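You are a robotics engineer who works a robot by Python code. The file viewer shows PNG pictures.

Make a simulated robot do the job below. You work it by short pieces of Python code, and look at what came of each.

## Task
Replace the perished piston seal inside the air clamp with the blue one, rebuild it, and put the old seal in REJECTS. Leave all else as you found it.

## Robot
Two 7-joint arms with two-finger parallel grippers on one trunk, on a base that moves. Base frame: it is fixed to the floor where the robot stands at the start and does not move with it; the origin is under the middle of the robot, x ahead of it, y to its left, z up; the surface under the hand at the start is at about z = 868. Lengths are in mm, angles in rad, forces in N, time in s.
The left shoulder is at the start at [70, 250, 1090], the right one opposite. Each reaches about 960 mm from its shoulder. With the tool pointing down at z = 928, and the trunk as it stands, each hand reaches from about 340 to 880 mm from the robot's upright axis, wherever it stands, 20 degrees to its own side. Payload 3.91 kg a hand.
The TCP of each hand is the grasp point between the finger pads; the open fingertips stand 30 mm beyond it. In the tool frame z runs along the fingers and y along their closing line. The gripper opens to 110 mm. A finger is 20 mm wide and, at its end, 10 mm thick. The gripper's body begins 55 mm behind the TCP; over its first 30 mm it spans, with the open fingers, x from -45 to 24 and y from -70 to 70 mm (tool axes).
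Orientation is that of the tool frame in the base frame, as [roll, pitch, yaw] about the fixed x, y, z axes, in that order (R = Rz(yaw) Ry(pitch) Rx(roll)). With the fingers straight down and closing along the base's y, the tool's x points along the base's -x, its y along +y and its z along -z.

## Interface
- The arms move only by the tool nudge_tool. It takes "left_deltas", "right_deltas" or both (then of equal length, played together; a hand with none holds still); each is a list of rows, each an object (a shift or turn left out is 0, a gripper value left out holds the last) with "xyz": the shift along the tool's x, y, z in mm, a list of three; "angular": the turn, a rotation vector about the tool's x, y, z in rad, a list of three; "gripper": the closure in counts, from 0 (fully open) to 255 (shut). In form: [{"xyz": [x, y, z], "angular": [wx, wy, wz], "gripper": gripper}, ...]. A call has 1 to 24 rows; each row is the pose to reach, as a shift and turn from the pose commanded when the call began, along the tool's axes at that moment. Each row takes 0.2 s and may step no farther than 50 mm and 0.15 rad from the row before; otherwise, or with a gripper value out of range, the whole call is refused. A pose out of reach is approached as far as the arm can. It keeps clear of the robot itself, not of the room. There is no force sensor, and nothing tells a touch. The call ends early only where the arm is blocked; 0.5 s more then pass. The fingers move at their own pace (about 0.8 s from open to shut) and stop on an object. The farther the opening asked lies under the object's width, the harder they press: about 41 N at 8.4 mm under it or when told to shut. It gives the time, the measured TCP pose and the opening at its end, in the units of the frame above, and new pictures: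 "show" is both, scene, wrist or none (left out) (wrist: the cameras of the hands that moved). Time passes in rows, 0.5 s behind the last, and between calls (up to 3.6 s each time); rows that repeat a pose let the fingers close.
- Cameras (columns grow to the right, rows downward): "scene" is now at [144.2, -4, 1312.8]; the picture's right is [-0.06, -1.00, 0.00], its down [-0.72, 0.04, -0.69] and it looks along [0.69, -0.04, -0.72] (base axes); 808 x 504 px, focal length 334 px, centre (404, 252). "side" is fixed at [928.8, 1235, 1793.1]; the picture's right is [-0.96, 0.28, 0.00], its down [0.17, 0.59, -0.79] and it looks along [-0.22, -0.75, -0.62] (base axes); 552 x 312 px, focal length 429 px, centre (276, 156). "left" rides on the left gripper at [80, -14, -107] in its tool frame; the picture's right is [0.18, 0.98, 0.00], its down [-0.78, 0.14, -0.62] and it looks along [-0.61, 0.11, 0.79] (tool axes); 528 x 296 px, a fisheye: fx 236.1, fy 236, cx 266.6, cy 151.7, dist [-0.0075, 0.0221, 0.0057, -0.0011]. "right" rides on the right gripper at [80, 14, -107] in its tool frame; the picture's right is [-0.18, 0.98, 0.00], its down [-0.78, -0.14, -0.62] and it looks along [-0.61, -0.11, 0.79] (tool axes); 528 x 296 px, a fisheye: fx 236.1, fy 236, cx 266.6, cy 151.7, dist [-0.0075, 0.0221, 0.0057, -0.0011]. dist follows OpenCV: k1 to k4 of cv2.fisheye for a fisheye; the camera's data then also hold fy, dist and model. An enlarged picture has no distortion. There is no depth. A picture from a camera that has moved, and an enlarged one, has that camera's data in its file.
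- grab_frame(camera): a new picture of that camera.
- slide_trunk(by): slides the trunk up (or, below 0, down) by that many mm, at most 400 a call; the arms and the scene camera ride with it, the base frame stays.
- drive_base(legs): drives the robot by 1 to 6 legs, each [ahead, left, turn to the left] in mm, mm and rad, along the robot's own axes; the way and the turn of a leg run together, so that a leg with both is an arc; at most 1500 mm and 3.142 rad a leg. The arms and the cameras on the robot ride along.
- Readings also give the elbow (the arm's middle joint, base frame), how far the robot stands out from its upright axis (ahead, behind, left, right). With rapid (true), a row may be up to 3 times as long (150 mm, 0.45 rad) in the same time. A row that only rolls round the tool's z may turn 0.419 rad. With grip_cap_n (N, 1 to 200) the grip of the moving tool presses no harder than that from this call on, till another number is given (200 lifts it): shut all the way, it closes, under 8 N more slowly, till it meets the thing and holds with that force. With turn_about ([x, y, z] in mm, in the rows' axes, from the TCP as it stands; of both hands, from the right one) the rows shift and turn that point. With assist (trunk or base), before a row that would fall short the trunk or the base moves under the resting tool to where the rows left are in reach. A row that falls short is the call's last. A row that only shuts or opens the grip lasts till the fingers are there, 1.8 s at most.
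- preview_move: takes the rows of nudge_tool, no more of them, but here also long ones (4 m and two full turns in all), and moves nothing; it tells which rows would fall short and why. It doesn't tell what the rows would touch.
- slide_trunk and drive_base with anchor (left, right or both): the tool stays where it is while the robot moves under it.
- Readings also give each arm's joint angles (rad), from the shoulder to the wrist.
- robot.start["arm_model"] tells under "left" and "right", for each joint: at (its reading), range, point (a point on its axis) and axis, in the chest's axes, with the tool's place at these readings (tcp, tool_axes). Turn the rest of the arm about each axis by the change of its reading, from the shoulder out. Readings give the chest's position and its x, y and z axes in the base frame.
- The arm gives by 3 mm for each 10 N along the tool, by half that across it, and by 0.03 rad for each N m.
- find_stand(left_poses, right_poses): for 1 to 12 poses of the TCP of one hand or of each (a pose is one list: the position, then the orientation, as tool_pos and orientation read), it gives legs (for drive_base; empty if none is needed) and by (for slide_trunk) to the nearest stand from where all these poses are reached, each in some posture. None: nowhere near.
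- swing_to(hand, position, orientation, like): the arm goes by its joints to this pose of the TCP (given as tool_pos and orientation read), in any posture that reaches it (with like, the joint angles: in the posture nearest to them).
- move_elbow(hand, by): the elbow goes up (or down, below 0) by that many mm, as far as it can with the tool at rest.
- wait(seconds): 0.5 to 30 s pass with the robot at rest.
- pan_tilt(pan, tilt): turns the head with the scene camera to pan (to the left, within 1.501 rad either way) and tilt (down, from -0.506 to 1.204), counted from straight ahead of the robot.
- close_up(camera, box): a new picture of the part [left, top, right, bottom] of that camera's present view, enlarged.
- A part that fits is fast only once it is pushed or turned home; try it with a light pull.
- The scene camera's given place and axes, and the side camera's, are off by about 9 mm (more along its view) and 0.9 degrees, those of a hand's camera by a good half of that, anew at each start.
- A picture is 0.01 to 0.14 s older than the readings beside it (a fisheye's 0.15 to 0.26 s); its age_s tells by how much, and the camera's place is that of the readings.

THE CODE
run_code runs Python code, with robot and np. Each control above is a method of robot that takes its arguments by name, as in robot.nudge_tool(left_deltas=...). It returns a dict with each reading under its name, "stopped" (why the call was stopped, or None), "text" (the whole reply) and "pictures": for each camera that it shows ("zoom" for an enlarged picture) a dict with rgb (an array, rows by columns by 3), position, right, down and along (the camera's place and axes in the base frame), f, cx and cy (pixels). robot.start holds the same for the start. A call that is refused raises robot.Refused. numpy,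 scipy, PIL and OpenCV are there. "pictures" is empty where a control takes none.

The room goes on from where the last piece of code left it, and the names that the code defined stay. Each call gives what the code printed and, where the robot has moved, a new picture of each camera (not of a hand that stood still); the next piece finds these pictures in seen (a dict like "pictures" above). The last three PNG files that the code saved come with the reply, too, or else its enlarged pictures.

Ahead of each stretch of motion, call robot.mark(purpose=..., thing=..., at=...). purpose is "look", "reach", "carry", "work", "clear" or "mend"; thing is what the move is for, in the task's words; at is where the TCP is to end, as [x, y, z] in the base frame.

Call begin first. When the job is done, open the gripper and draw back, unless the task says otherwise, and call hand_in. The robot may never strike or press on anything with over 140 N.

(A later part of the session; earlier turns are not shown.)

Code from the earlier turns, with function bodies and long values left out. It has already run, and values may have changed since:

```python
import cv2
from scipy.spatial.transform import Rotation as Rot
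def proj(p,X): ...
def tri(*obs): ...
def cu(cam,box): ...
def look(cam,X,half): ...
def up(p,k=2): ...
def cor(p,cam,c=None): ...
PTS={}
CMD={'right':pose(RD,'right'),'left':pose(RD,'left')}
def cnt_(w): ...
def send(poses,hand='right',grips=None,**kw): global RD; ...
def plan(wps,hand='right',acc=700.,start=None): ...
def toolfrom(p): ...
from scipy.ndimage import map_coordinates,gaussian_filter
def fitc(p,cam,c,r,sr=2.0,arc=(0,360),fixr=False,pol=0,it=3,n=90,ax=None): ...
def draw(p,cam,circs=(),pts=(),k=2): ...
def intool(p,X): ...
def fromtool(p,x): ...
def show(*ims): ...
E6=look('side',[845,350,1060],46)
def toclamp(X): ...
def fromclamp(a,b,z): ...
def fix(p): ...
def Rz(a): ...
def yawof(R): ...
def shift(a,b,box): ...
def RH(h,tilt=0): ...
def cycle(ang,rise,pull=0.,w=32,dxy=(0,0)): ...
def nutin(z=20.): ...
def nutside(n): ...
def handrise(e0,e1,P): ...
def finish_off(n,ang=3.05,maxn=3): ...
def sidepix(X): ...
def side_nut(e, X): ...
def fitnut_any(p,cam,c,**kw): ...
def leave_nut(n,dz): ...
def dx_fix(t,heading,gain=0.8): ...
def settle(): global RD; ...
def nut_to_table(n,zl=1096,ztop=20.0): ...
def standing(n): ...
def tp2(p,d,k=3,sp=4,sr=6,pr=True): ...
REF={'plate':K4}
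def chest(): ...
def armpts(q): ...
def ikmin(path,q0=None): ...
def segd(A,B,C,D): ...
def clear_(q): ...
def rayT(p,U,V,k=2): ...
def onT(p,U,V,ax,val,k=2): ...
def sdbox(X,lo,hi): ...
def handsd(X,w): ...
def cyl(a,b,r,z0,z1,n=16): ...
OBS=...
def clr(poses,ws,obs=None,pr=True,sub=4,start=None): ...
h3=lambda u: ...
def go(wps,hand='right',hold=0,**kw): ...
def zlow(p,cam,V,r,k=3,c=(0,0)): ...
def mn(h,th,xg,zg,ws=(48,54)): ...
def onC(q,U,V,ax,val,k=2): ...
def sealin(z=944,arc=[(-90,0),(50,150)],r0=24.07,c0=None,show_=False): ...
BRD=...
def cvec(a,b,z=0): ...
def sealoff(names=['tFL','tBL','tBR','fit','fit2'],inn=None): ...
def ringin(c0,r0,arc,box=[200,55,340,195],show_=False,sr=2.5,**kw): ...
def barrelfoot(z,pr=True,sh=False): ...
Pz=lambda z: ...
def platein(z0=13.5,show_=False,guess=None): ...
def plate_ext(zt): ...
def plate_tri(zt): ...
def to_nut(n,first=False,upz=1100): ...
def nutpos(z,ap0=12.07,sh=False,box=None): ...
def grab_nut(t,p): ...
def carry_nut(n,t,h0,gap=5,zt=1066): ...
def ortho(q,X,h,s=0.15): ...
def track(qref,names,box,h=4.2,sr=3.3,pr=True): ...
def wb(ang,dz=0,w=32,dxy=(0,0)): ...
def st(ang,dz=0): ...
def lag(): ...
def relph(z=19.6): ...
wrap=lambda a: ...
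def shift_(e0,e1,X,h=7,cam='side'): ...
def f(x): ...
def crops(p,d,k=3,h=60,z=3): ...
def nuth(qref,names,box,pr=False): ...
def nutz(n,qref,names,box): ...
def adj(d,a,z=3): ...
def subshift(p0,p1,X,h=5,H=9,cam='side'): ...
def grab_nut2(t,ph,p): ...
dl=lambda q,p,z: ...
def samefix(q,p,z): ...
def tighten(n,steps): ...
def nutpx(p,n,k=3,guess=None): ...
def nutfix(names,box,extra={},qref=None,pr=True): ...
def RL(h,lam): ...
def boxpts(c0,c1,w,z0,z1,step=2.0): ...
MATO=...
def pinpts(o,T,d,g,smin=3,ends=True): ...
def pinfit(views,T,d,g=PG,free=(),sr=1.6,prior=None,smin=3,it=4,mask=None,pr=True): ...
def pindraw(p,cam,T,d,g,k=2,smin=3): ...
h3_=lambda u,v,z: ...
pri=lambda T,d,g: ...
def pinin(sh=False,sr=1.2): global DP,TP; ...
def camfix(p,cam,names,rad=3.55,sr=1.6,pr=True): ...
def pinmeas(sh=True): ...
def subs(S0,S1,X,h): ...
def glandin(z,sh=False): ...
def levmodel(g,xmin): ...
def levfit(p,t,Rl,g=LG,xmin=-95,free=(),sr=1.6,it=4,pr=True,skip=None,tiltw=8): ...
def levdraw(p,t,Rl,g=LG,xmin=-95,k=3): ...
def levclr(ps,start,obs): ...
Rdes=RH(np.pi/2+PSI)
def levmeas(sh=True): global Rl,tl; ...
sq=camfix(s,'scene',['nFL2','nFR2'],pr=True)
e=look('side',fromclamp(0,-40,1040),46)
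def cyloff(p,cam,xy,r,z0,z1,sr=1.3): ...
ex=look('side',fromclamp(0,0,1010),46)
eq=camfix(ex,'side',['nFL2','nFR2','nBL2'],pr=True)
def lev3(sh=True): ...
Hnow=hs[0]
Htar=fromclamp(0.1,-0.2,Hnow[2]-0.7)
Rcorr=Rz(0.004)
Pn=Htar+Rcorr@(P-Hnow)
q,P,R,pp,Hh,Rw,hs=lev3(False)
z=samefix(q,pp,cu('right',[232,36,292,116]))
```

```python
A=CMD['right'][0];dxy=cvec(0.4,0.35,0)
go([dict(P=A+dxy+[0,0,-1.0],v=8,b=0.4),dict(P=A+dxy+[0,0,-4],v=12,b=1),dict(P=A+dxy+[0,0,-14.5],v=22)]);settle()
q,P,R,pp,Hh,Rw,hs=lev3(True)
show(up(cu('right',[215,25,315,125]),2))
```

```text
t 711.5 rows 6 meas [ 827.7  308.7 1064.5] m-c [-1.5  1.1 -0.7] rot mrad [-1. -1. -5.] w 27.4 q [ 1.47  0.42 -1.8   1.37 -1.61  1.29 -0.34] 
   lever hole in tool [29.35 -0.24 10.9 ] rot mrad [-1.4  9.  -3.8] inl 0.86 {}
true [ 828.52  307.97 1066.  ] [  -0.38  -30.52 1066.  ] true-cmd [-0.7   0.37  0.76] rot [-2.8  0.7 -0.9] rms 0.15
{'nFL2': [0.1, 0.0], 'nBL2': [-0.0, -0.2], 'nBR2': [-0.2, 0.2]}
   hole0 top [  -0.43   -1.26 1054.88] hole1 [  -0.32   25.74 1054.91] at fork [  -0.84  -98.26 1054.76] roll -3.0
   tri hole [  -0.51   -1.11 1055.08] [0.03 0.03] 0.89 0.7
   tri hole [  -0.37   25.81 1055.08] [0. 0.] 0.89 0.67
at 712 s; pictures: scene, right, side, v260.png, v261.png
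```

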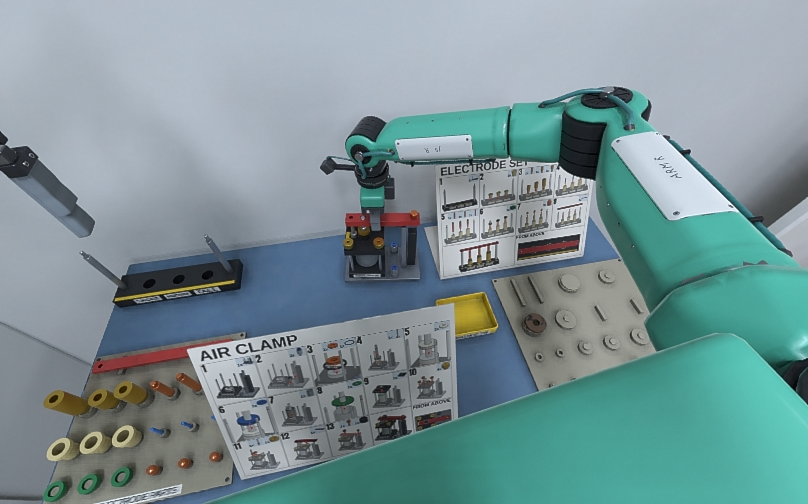

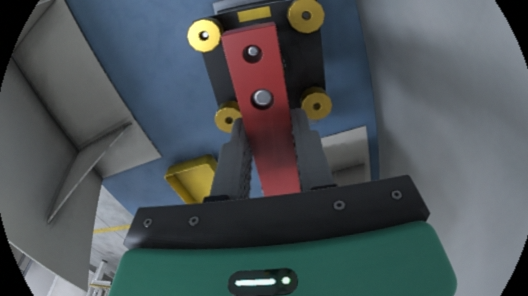

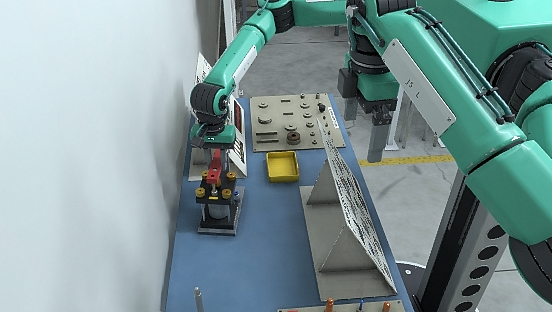

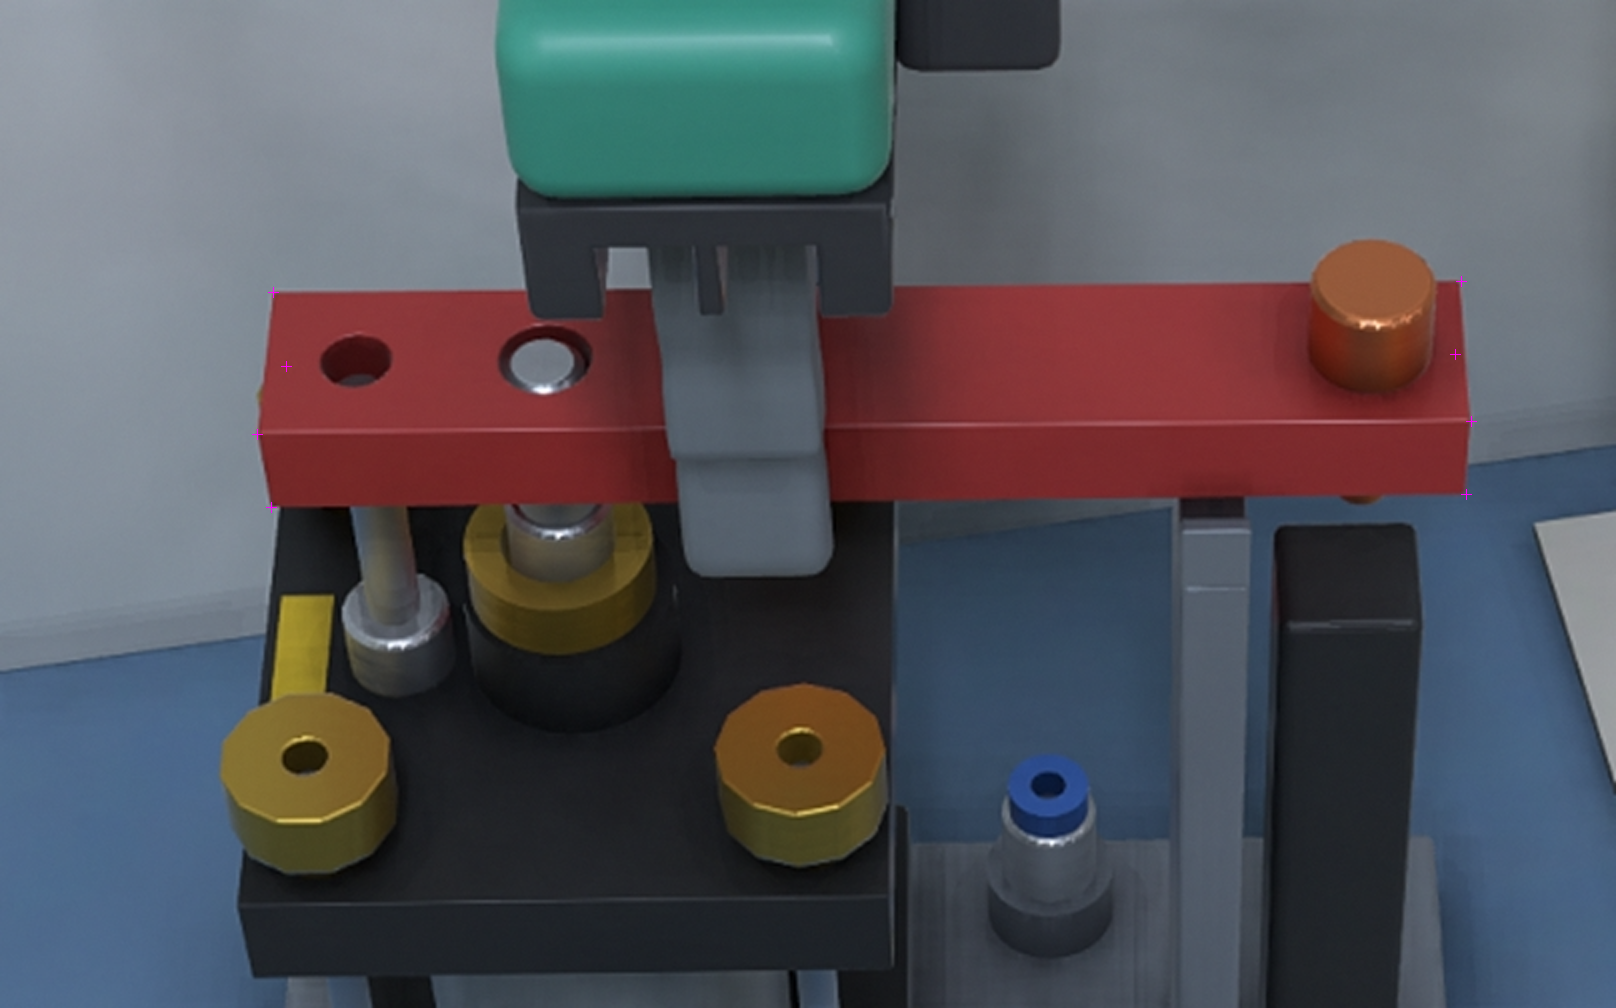

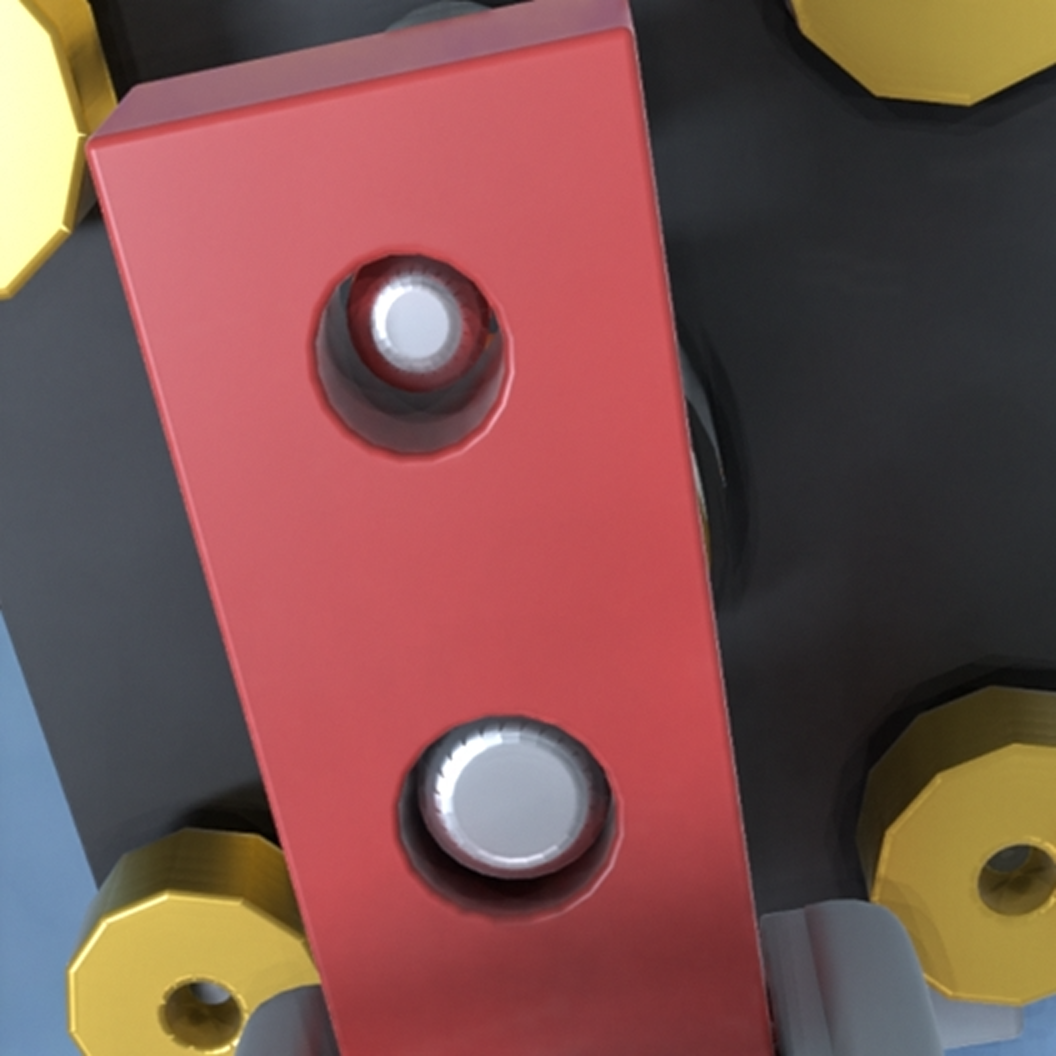

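```python
A=CMD['right'][0];dxy=cvec(0.6,0.8,0);Rn=Rz(0.004)@CMD['right'][1]
go([dict(P=A+dxy+[0,0,-1.2],R=Rn,v=10,b=0.5),dict(P=A+dxy+[0,0,-16.3],v=20)]);settle()
q,P,R,pp,Hh,Rw,hs=lev3(True);print('true-cmd',P-CMD['right'][0])
show(up(cu('right',[215,25,315,125]),2))
```

```text
t 713.5 rows 6 meas [ 829.7  308.8 1051. ] m-c [-0.4  0.7  2.1] rot mrad [-1. -2.  2.] w 27.4 q [ 1.45  0.41 -1.8   1.34 -1.62  1.28 -0.36] 
   lever hole in tool [29.45 -0.25 11.16] rot mrad [-1.3 22.5 -1.6] inl 0.91 {}
true [ 830.09  308.93 1052.1 ] [   0.75  -29.06 1052.1 ] true-cmd [0.03 0.8  3.17] rot [-2.3 -1.6  3.7] rms 0.05
{'nFL2': [0.0, 0.1], 'nBL2': [-0.0, -0.1]}
   hole0 top [   0.45    0.32 1040.75] hole1 [   0.39   27.32 1041.18] at fork [   0.66  -96.67 1039.2 ] roll -1.2
   tri hole [   0.16    0.33 1041.68] [0.04 0.04] 0.78 0.64
   tri hole [   0.36   27.24 1041.48] [0.09 0.09] 0.88 0.69
true-cmd [0.03 0.8  3.17]
at 714 s; pictures: scene, right, side, v262.png, v263.png
```

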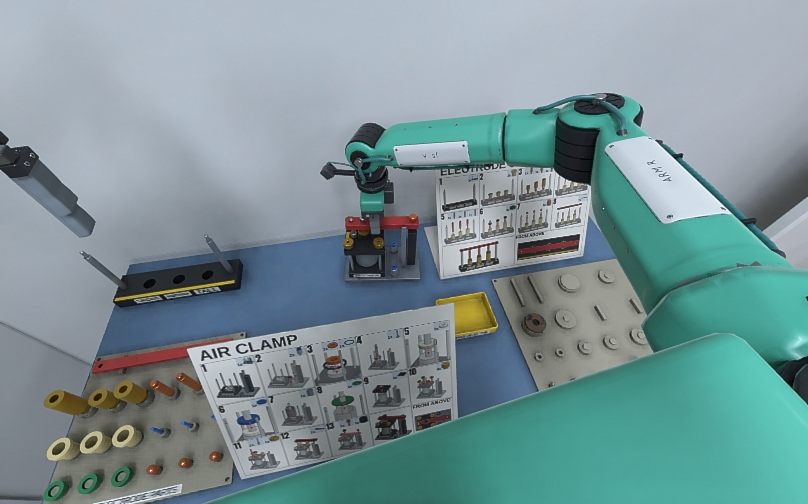

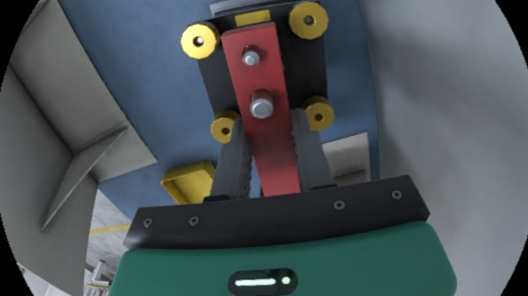

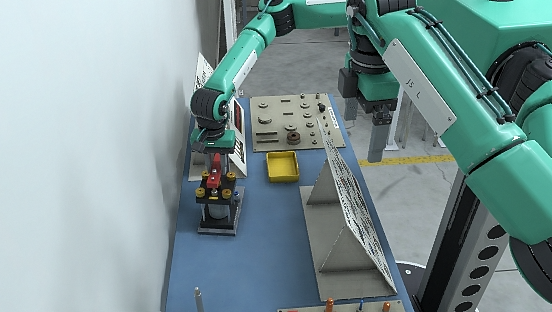

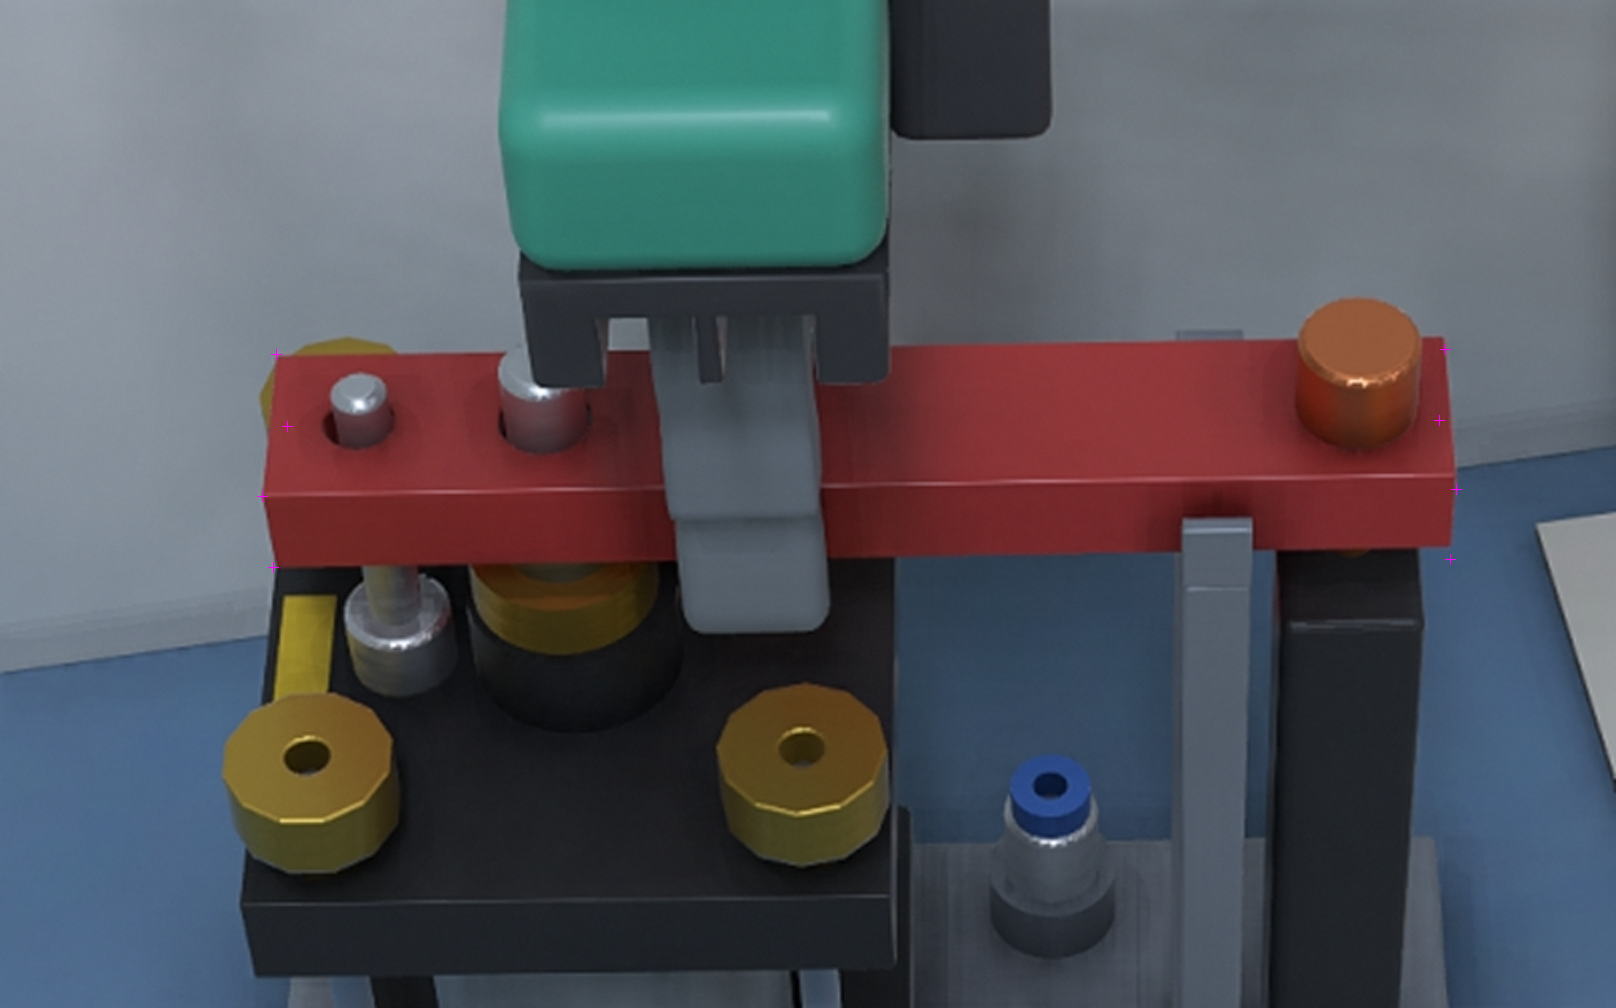

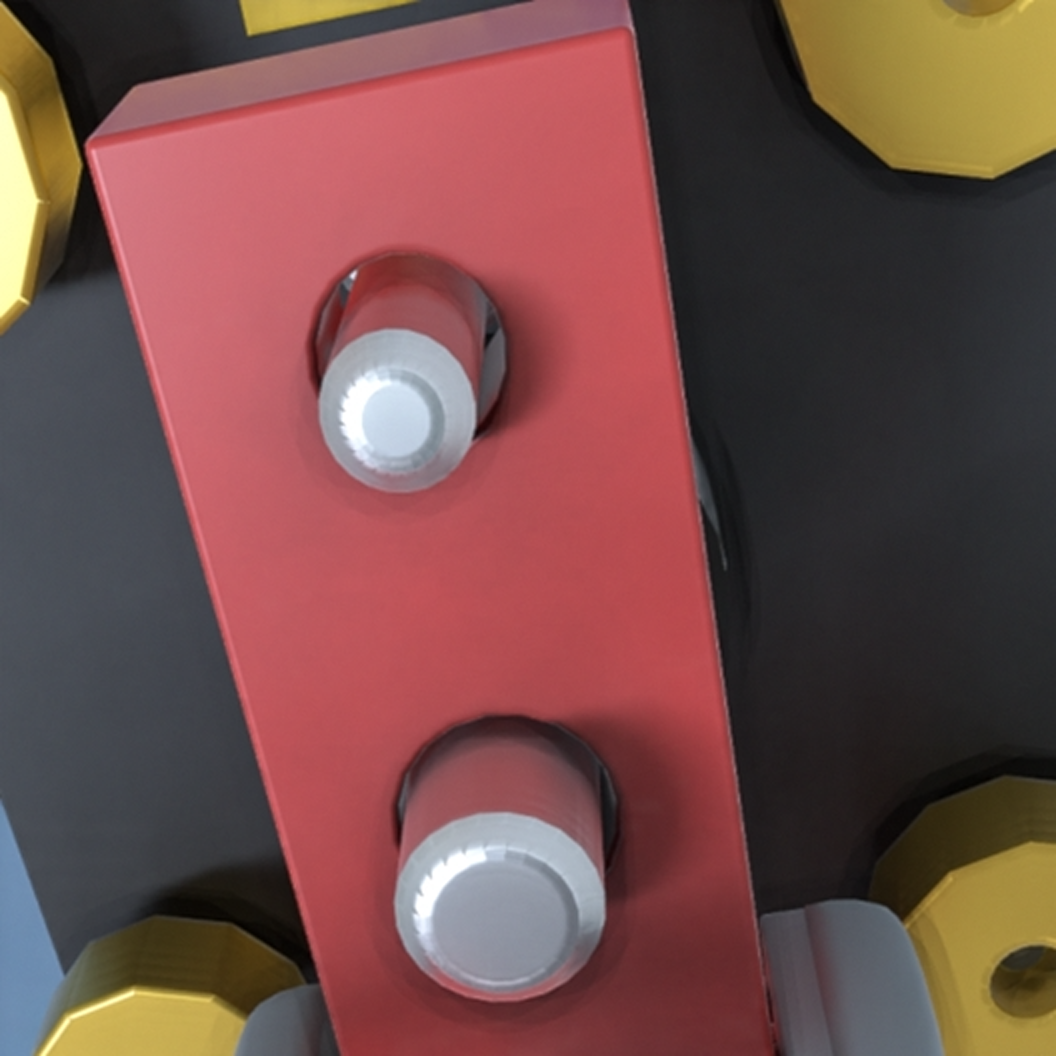

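```python
cands=[]
for k_,v in list(globals().items()):
    if isinstance(v,dict) and 'rgb' in v and 'position' in v:
        pos=np.array(v['position'])
        if np.linalg.norm(pos-[928.8,1235,1793.1])<60:
            u,w_=proj(cor(v,'side'),fromclamp(0,-30,1040.7))[0];h_,ww=v['rgb'].shape[:2]
            if 0<u<ww and 0<w_<h_: cands.append((k_,round(v['f']),v['rgb'][int(w_),int(u)].tolist()))
print(cands)
print({k:type(v) for k,v in REF.items()} if isinstance(REF,dict) else REF)
Cp=np.array([338.1,-127.7,912.2]);Cpre=Cp+[0,0,24];RCp=RH(1.2)
Ae=CMD['right'][0]+[0,0,1.6];R0=CMD['right'][1]
WP=[dict(P=Ae+[0,0,55],b=30,v=170),dict(P=[660,150,1105],b=110,w=42),dict(P=Cpre+[25,20,75],R=RCp,b=70),dict(P=Cpre,v=180)]
OBS['lever']=np.array([fromclamp(a,b,1040.7) for a in(-14,0,14) for b in np.arange(-132,41,3)]+[fromclamp(9*np.cos(t_),-118.3+9*np.sin(t_),1054.7) for t_ in np.arange(0,6.28,.5)])
ps,gs=plan(WP,start=(Ae,R0));print(len(ps));o=clr(ps,42,{**OBS,**BRD,**MATO},start=(Ae,R0));print(np.round(ikmin(ps)[-1],2))
```

```text
[('z2', 1274, [62, 59, 63]), ('D0', 429, [86, 48, 50]), ('e', 2572, [179, 65, 65]), ('A_sd', 1337, [57, 55, 57]), ('A_sd1', 2572, [63, 69, 72]), ('E6', 2572, [186, 74, 74]), ('e6', 2572, [198, 90, 89]), ('E6b', 2572, [71, 81, 88]), ('e6b', 2572, [73, 83, 89]), ('Q1', 1690, [53, 59, 64]), ('Q3', 2572, [75, 85, 91]), ('pd', 429, [59, 107, 96]), ('SG', 2572, [80, 91, 98]), ('SB3', 2572, [67, 74, 80]), ('SS0', 2572, [17, 28, 26]), ('SS1', 2572, [67, 123, 111]), ('SS2', 2572, [46, 50, 52]), ('SS3', 2572, [43, 46, 47]), ('SS4', 2572, [72, 119, 110]), ('SS5', 2572, [91, 125, 118]), ('SS6', 2572, [68, 94, 89]), ('SS7', 2572, [66, 71, 78]), ('SP1', 2572, [31, 35, 38]), ('sd', 2572, [39, 98, 85]), ('SP2', 2572, [56, 59, 63]), ('s1', 2572, [12, 15, 16]), ('NS0',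 2572, [77, 83, 91]), ('SP4', 2572, [41, 100, 88]), ('ex', 2572, [189, 70, 71]), ('eq', 2572, [189, 70, 71])]
{'plate': <class 'dict'>, 'plate_q': <class 'dict'>, 'plate42': <class 'dict'>, 'plate42_cmd': <class 'tuple'>, 'barrel': <class 'dict'>, 'barrel68': <class 'dict'>, 'seal': <class 'dict'>}
19
{'rod': (19.9, 'tip', 0), 'fork': (38.1, 'tip', 3), 'tFL': (45.4, 'tip', 0), 'tBL': (45.5, 'tip', 0), 'tFR': (14.2, 'tip', 0), 'tBR': (13.9, 'tip', 0), 'plate': (34.5, 'tip', 0), 'gpin': (45.0, 'fing', 0), 'lever': (6.0, 'tip', 0), 'elb': (73.2, 'tip', 4), 'airb': (117.7, 'body', 7), 'wall': (87.9, 'body', 0), 'airs': (149.6, 'body', 6), 'rail': (147.3, 'tip', 12), 'rail2': (144.8, 'tip', 12), 'tray': (157.5, 'tip', 10), 'old': (122.9, 'tip', 13)}
[ 1.33  1.81 -2.24  1.92 -1.91  0.71 -1.07]
at 714 s; pictures: none, as the robot has not moved
```

```python
A=CMD['right'][0].copy()
robot.mark(purpose='work',thing='red lever',at=[float(x) for x in Ae])
ps1=plan([dict(P=A+[0,0,-3.5],v=20)])[0];ps2=plan([dict(P=Ae,v=20)],start=ps1[-1])[0]
send(ps1+[ps1[-1]]+ps2+[ps2[-1]],'right',[None]*(len(ps1)+1+len(ps2))+[cnt_(42)])
robot.mark(purpose='reach',thing='black cap',at=[float(x) for x in Cp])
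go(WP);settle()
p=cu('right',[215,55,335,175]);P,R=toolfrom(p)
show(draw(p,'right',[(np.array([338.1,-127.7,895.7]),11),(np.array([338.1,-127.7,893]),13),(np.array([338.1,-127.7,879]),13)],k=2))
e=cu('side',[170,145,262,197]);u0=proj(cor(E6,'side'),fromclamp(0,-30,1040.7))[0];print(u0,E6['rgb'].shape)
e=look('side',fromclamp(0,-30,1030),46)
def warp_to(src,dst,cam='side'):
    h,w=dst['rgb'].shape[:2];U,V=np.meshgrid(np.arange(w),np.arange(h));D=np.array(dst['right'])*((U-dst['cx'])/dst['f'])[...,None]+np.array(dst['down'])*((V-dst['cy'])/dst['f'])[...,None]+np.array(dst['along'])
    z=D@np.array(src['along']);u=D@np.array(src['right'])/z*src['f']+src['cx'];v=D@np.array(src['down'])/z*src['f']+src['cy']
    o=dict(dst);o['rgb']=cv2.remap(src['rgb'].astype(np.uint8),u.astype(np.float32),v.astype(np.float32),cv2.INTER_CUBIC);return o
show(up(warp_to(E6,e),2)[:,250:850],up(e,2)[:,250:850])
```

```text
t 715.7 rows 7 meas [ 830.6  308.7 1048.8] m-c [ 0.5  0.6 -1.7] rot mrad [-3.  1. -1.] w 42.3 q [ 1.44  0.4  -1.8   1.34 -1.62  1.28 -0.36] 
t 720.5 rows 19 meas [ 341.1 -128.7  934.8] m-c [ 3.  -1.  -1.4] rot mrad [-0.  2.  3.] w 42.3 q [ 1.31  1.8  -2.22  1.92 -1.91  0.71 -1.06] 
[297.57 138.93] (312, 552, 3)
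at 721 s; pictures: scene, right, side, v264.png, v265.png
```

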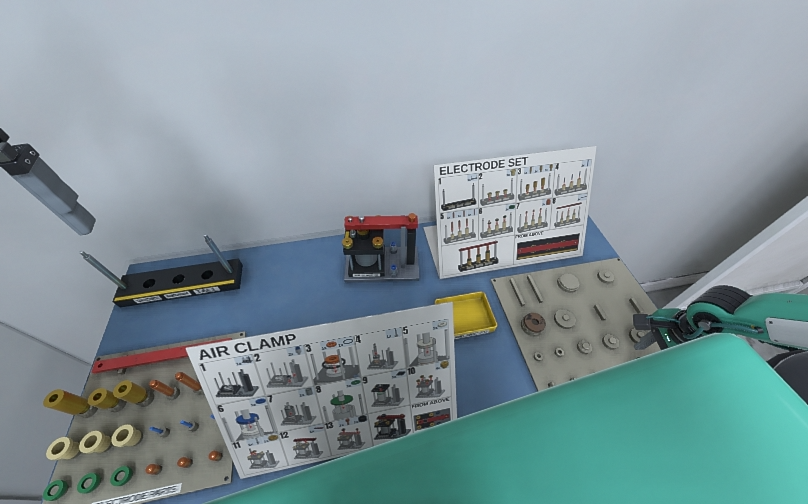

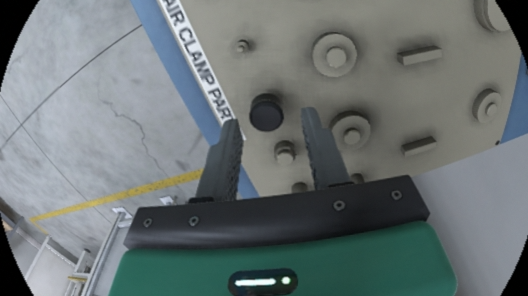

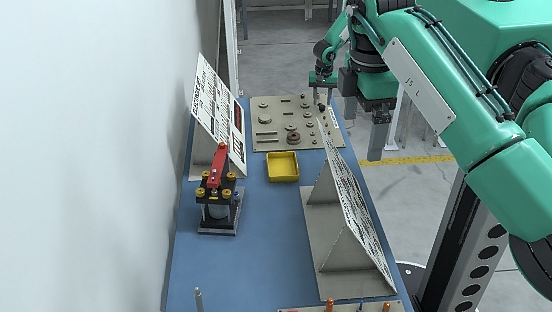

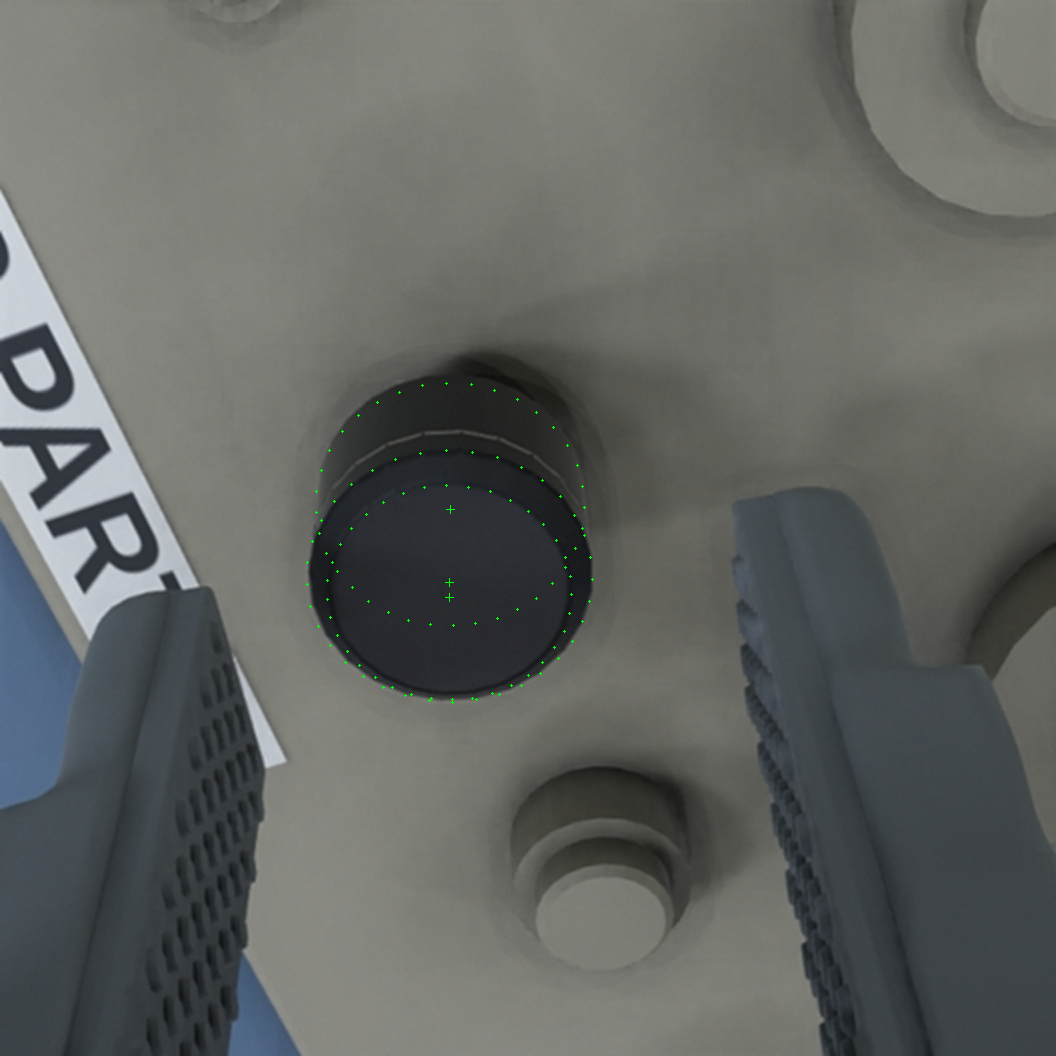

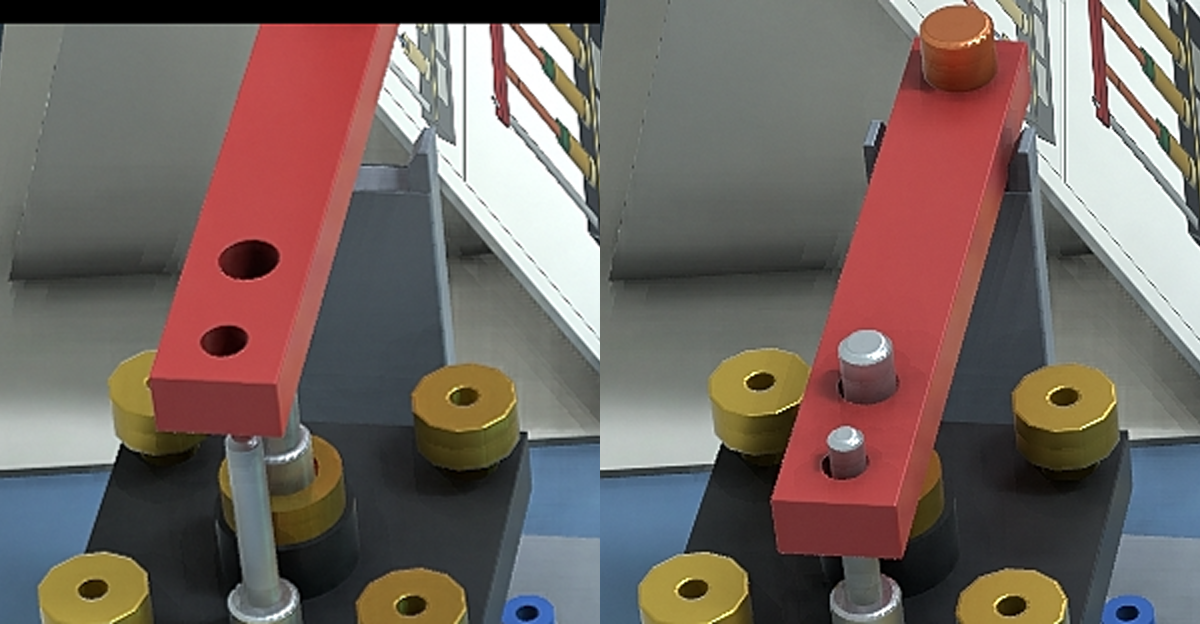

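```python
s=look('scene',fromclamp(0,-40,1020),50);sq=camfix(s,'scene',['nFL2','nFR2'],pr=False)
ex=look('side',fromclamp(0,-25,1025),46);eq=camfix(ex,'side',['nFL2','nFR2','nBR2'],pr=False)
pts=[PTS[n] for n in('lFL','lFR','lBL','lBR','op','gp','rod')]
show(draw(sq,'scene',[],pts,k=2));show(draw(eq,'side',[],pts,k=3))
for nm,X,r,pol in(('op',PTS['op'],7.6,0),('rod',PTS['rod2'],4.5,0)):
    c1,r1,q1=fitc(sq,'scene',X,r,sr=1.2,pol=pol);c2,r2,q2=fitc(eq,'side',X,r,sr=1.2,pol=pol)
    Xt,er=tri((cor(sq,'scene'),*proj(cor(sq,'scene'),c1)[0]),(cor(eq,'side'),*proj(cor(eq,'side'),c2)[0]));print(nm,toclamp(Xt).round(2),np.round(er,2),round(r1,2),round(r2,2),q1,q2)
def capin(z,sh=False,h=15.6,x0=0):
    """z: tool z of the cap's widest top ring"""
    p=cu('right',[215,55,335,175]);o=cor(p,'right')['position'];hd=np.degrees(yawof(toolfrom(p)[1]))
    c,r_,qq=fitc(p,'right',fromtool(p,[x0,0,z]),13.0,sr=2.5,arc=(hd+95,hd+265),pol=1)
    cb,rb,qb=fitc(p,'right',c-[0,0,h],r_,sr=1.5,arc=(hd-80,hd+60),pol=1,fixr=True)
    t1=intool(p,o+(c-o)*13/r_);print('   cap ring',intool(p,c).round(2),'r',round(r_,2),round(qq,2),'by size',t1.round(2),'bottom rim',intool(p,cb).round(2),round(qb,2))
    if sh: show(draw(p,'right',[(c,r_),(cb,rb)],k=2))
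    return t1,p
t1,p=capin(intool(p,np.array([338.1,-127.7,893]))[2],True,x0=intool(p,np.array([338.1,-127.7,893]))[0])
```

```text
op [   1.15 -117.74 1054.59] [0.02 0.02] 8.77 8.29 0.8222222222222222 0.6111111111111112
rod [   0.22    0.13 1052.27] [0.1 0.1] 5.95 5.85 0.7777777777777778 0.7222222222222222
   cap ring [-0.43 -3.29 42.69] r 12.83 1.0 by size [-1.54 -3.49 44.66] bottom rim [ 0.01 -2.8  58.29] 0.66
at 721 s; pictures: v266.png, v267.png, v268.png
```

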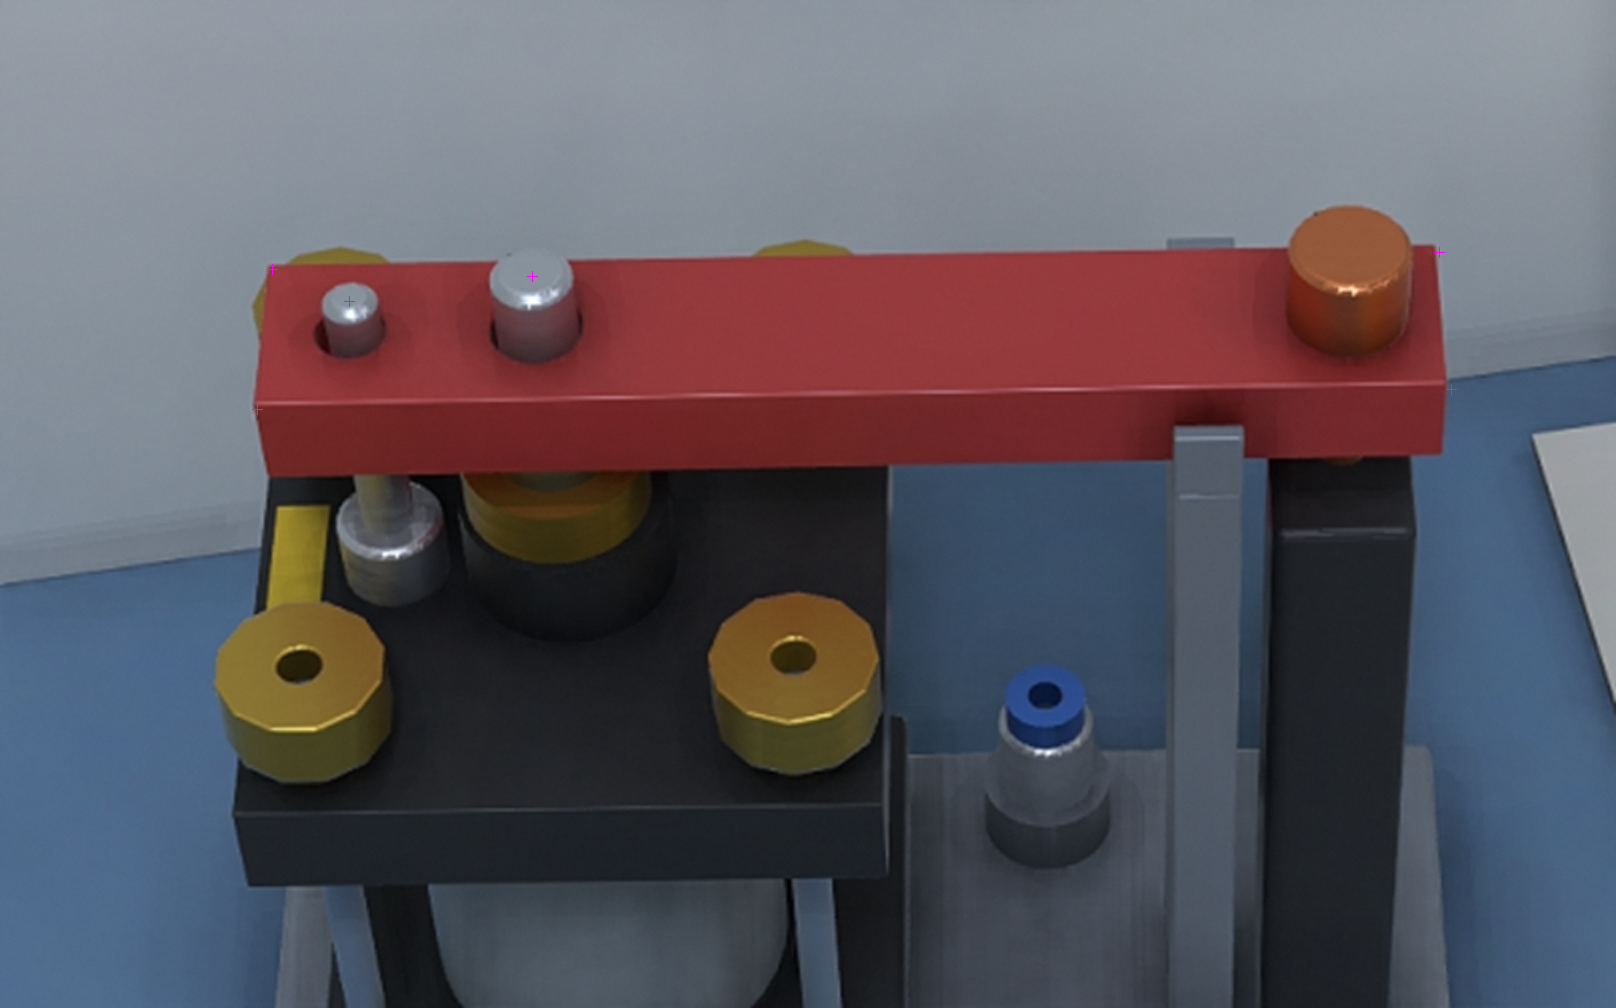

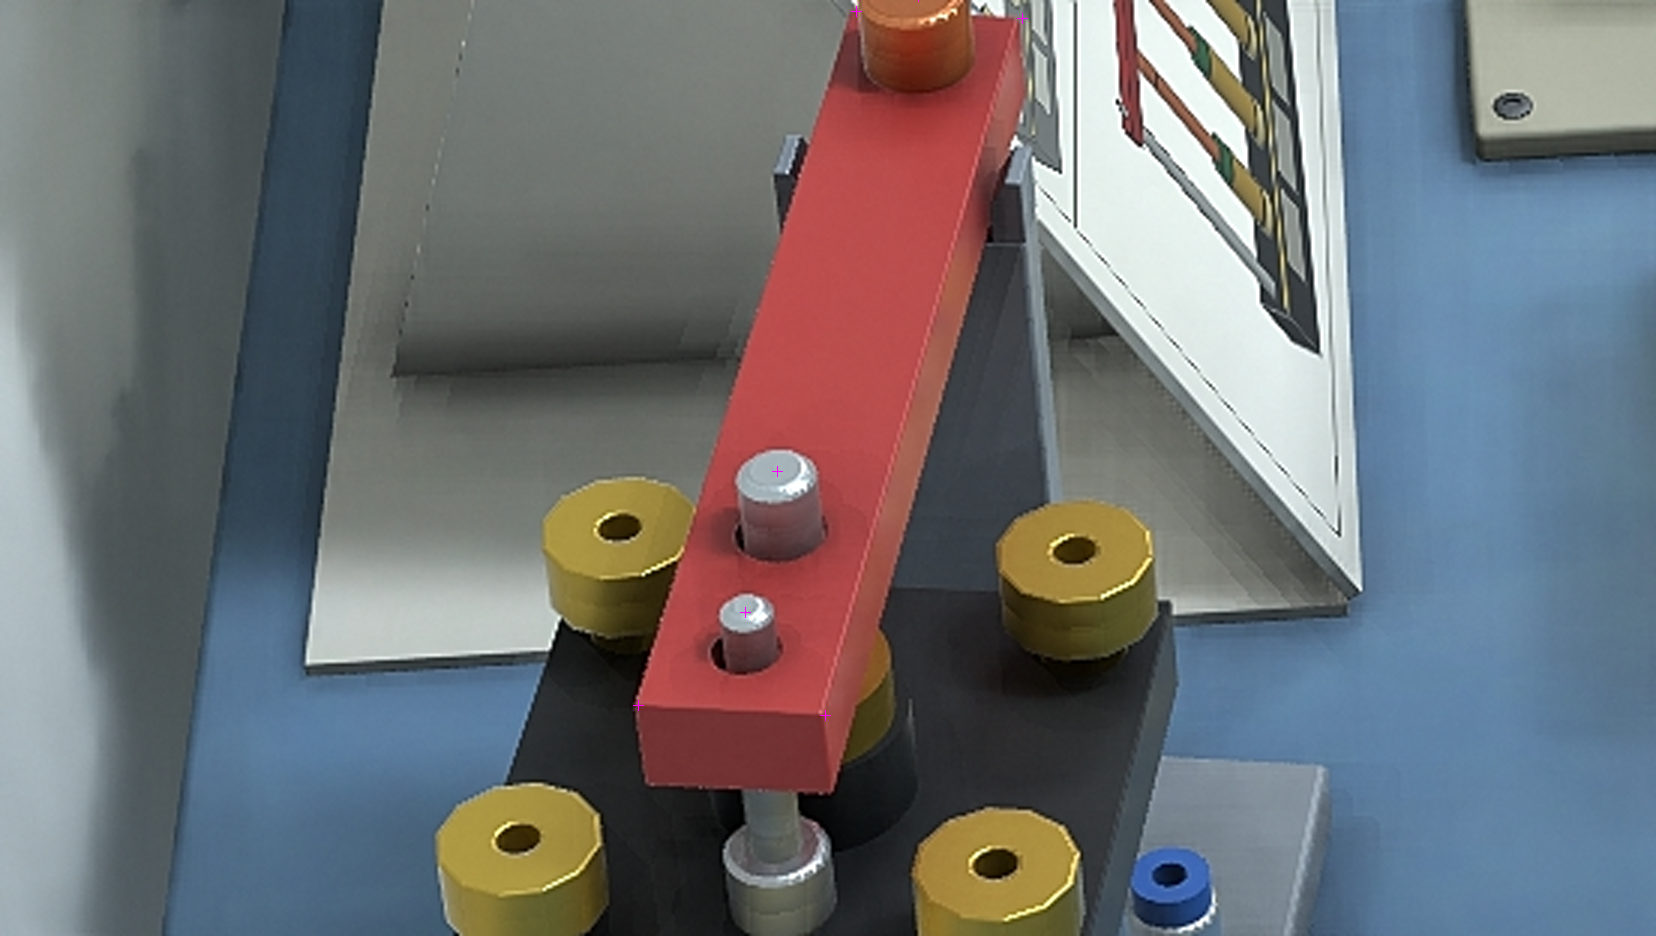

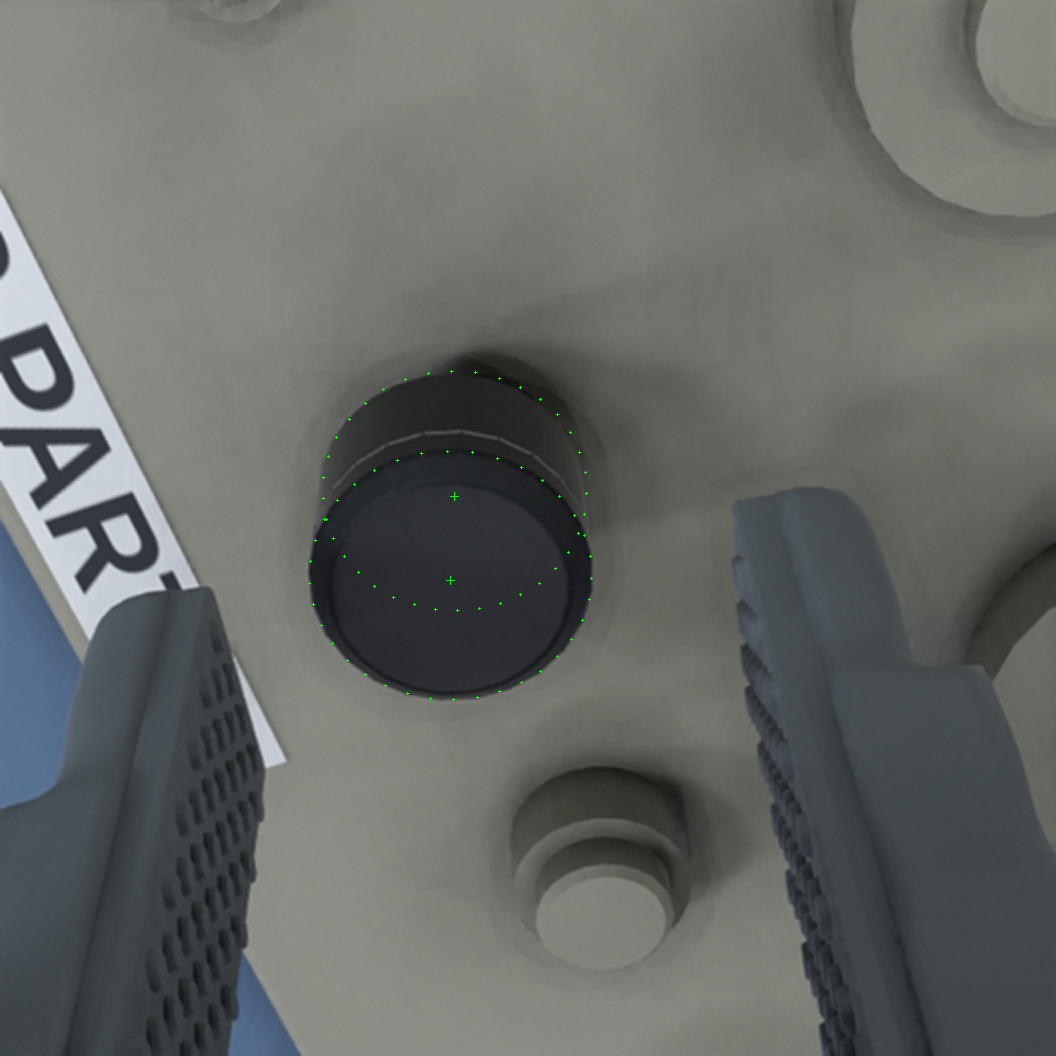

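```python
PTS['rod3']=fromclamp(0.2,0.1,1053.0)
Rc=CMD['right'][1]
go([dict(P=CMD['right'][0]+Rc@np.array([-0.5,-1.8,25.0]),v=80)]);settle()
def capin2(z,x0=0,y0=0,sh=False):
    p=cu('right',[215,55,335,175]);o=cor(p,'right')['position'];hd=np.degrees(yawof(toolfrom(p)[1]))
    c,r_,qq=fitc(p,'right',fromtool(p,[x0,y0,z]),12.9,sr=2.5,arc=(hd+100,hd+260),pol=1)
    t1=intool(p,o+(c-o)*12.9/r_);print('   cap ring',intool(p,c).round(2),'r',round(r_,2),round(qq,2),'by size',t1.round(2))
    if sh: show(draw(p,'right',[(c,r_),(c-[0,0,15.6],r_)],k=2))
    return t1,p
t1,p=capin2(18.5,sh=True)
```

```text
t 722.1 rows 3 meas [ 338.3 -127.1  910.5] m-c [ 2.1  0.4 -0.7] rot mrad [-0.  2.  3.] w 42.3 q [ 1.17  1.73 -2.18  1.88 -1.92  0.61 -1.  ] 
   cap ring [-1.33 -1.58 18.5 ] r 12.95 0.97 by size [-1.03 -1.53 18.05]
at 723 s; pictures: scene, right, side, v269.png
```

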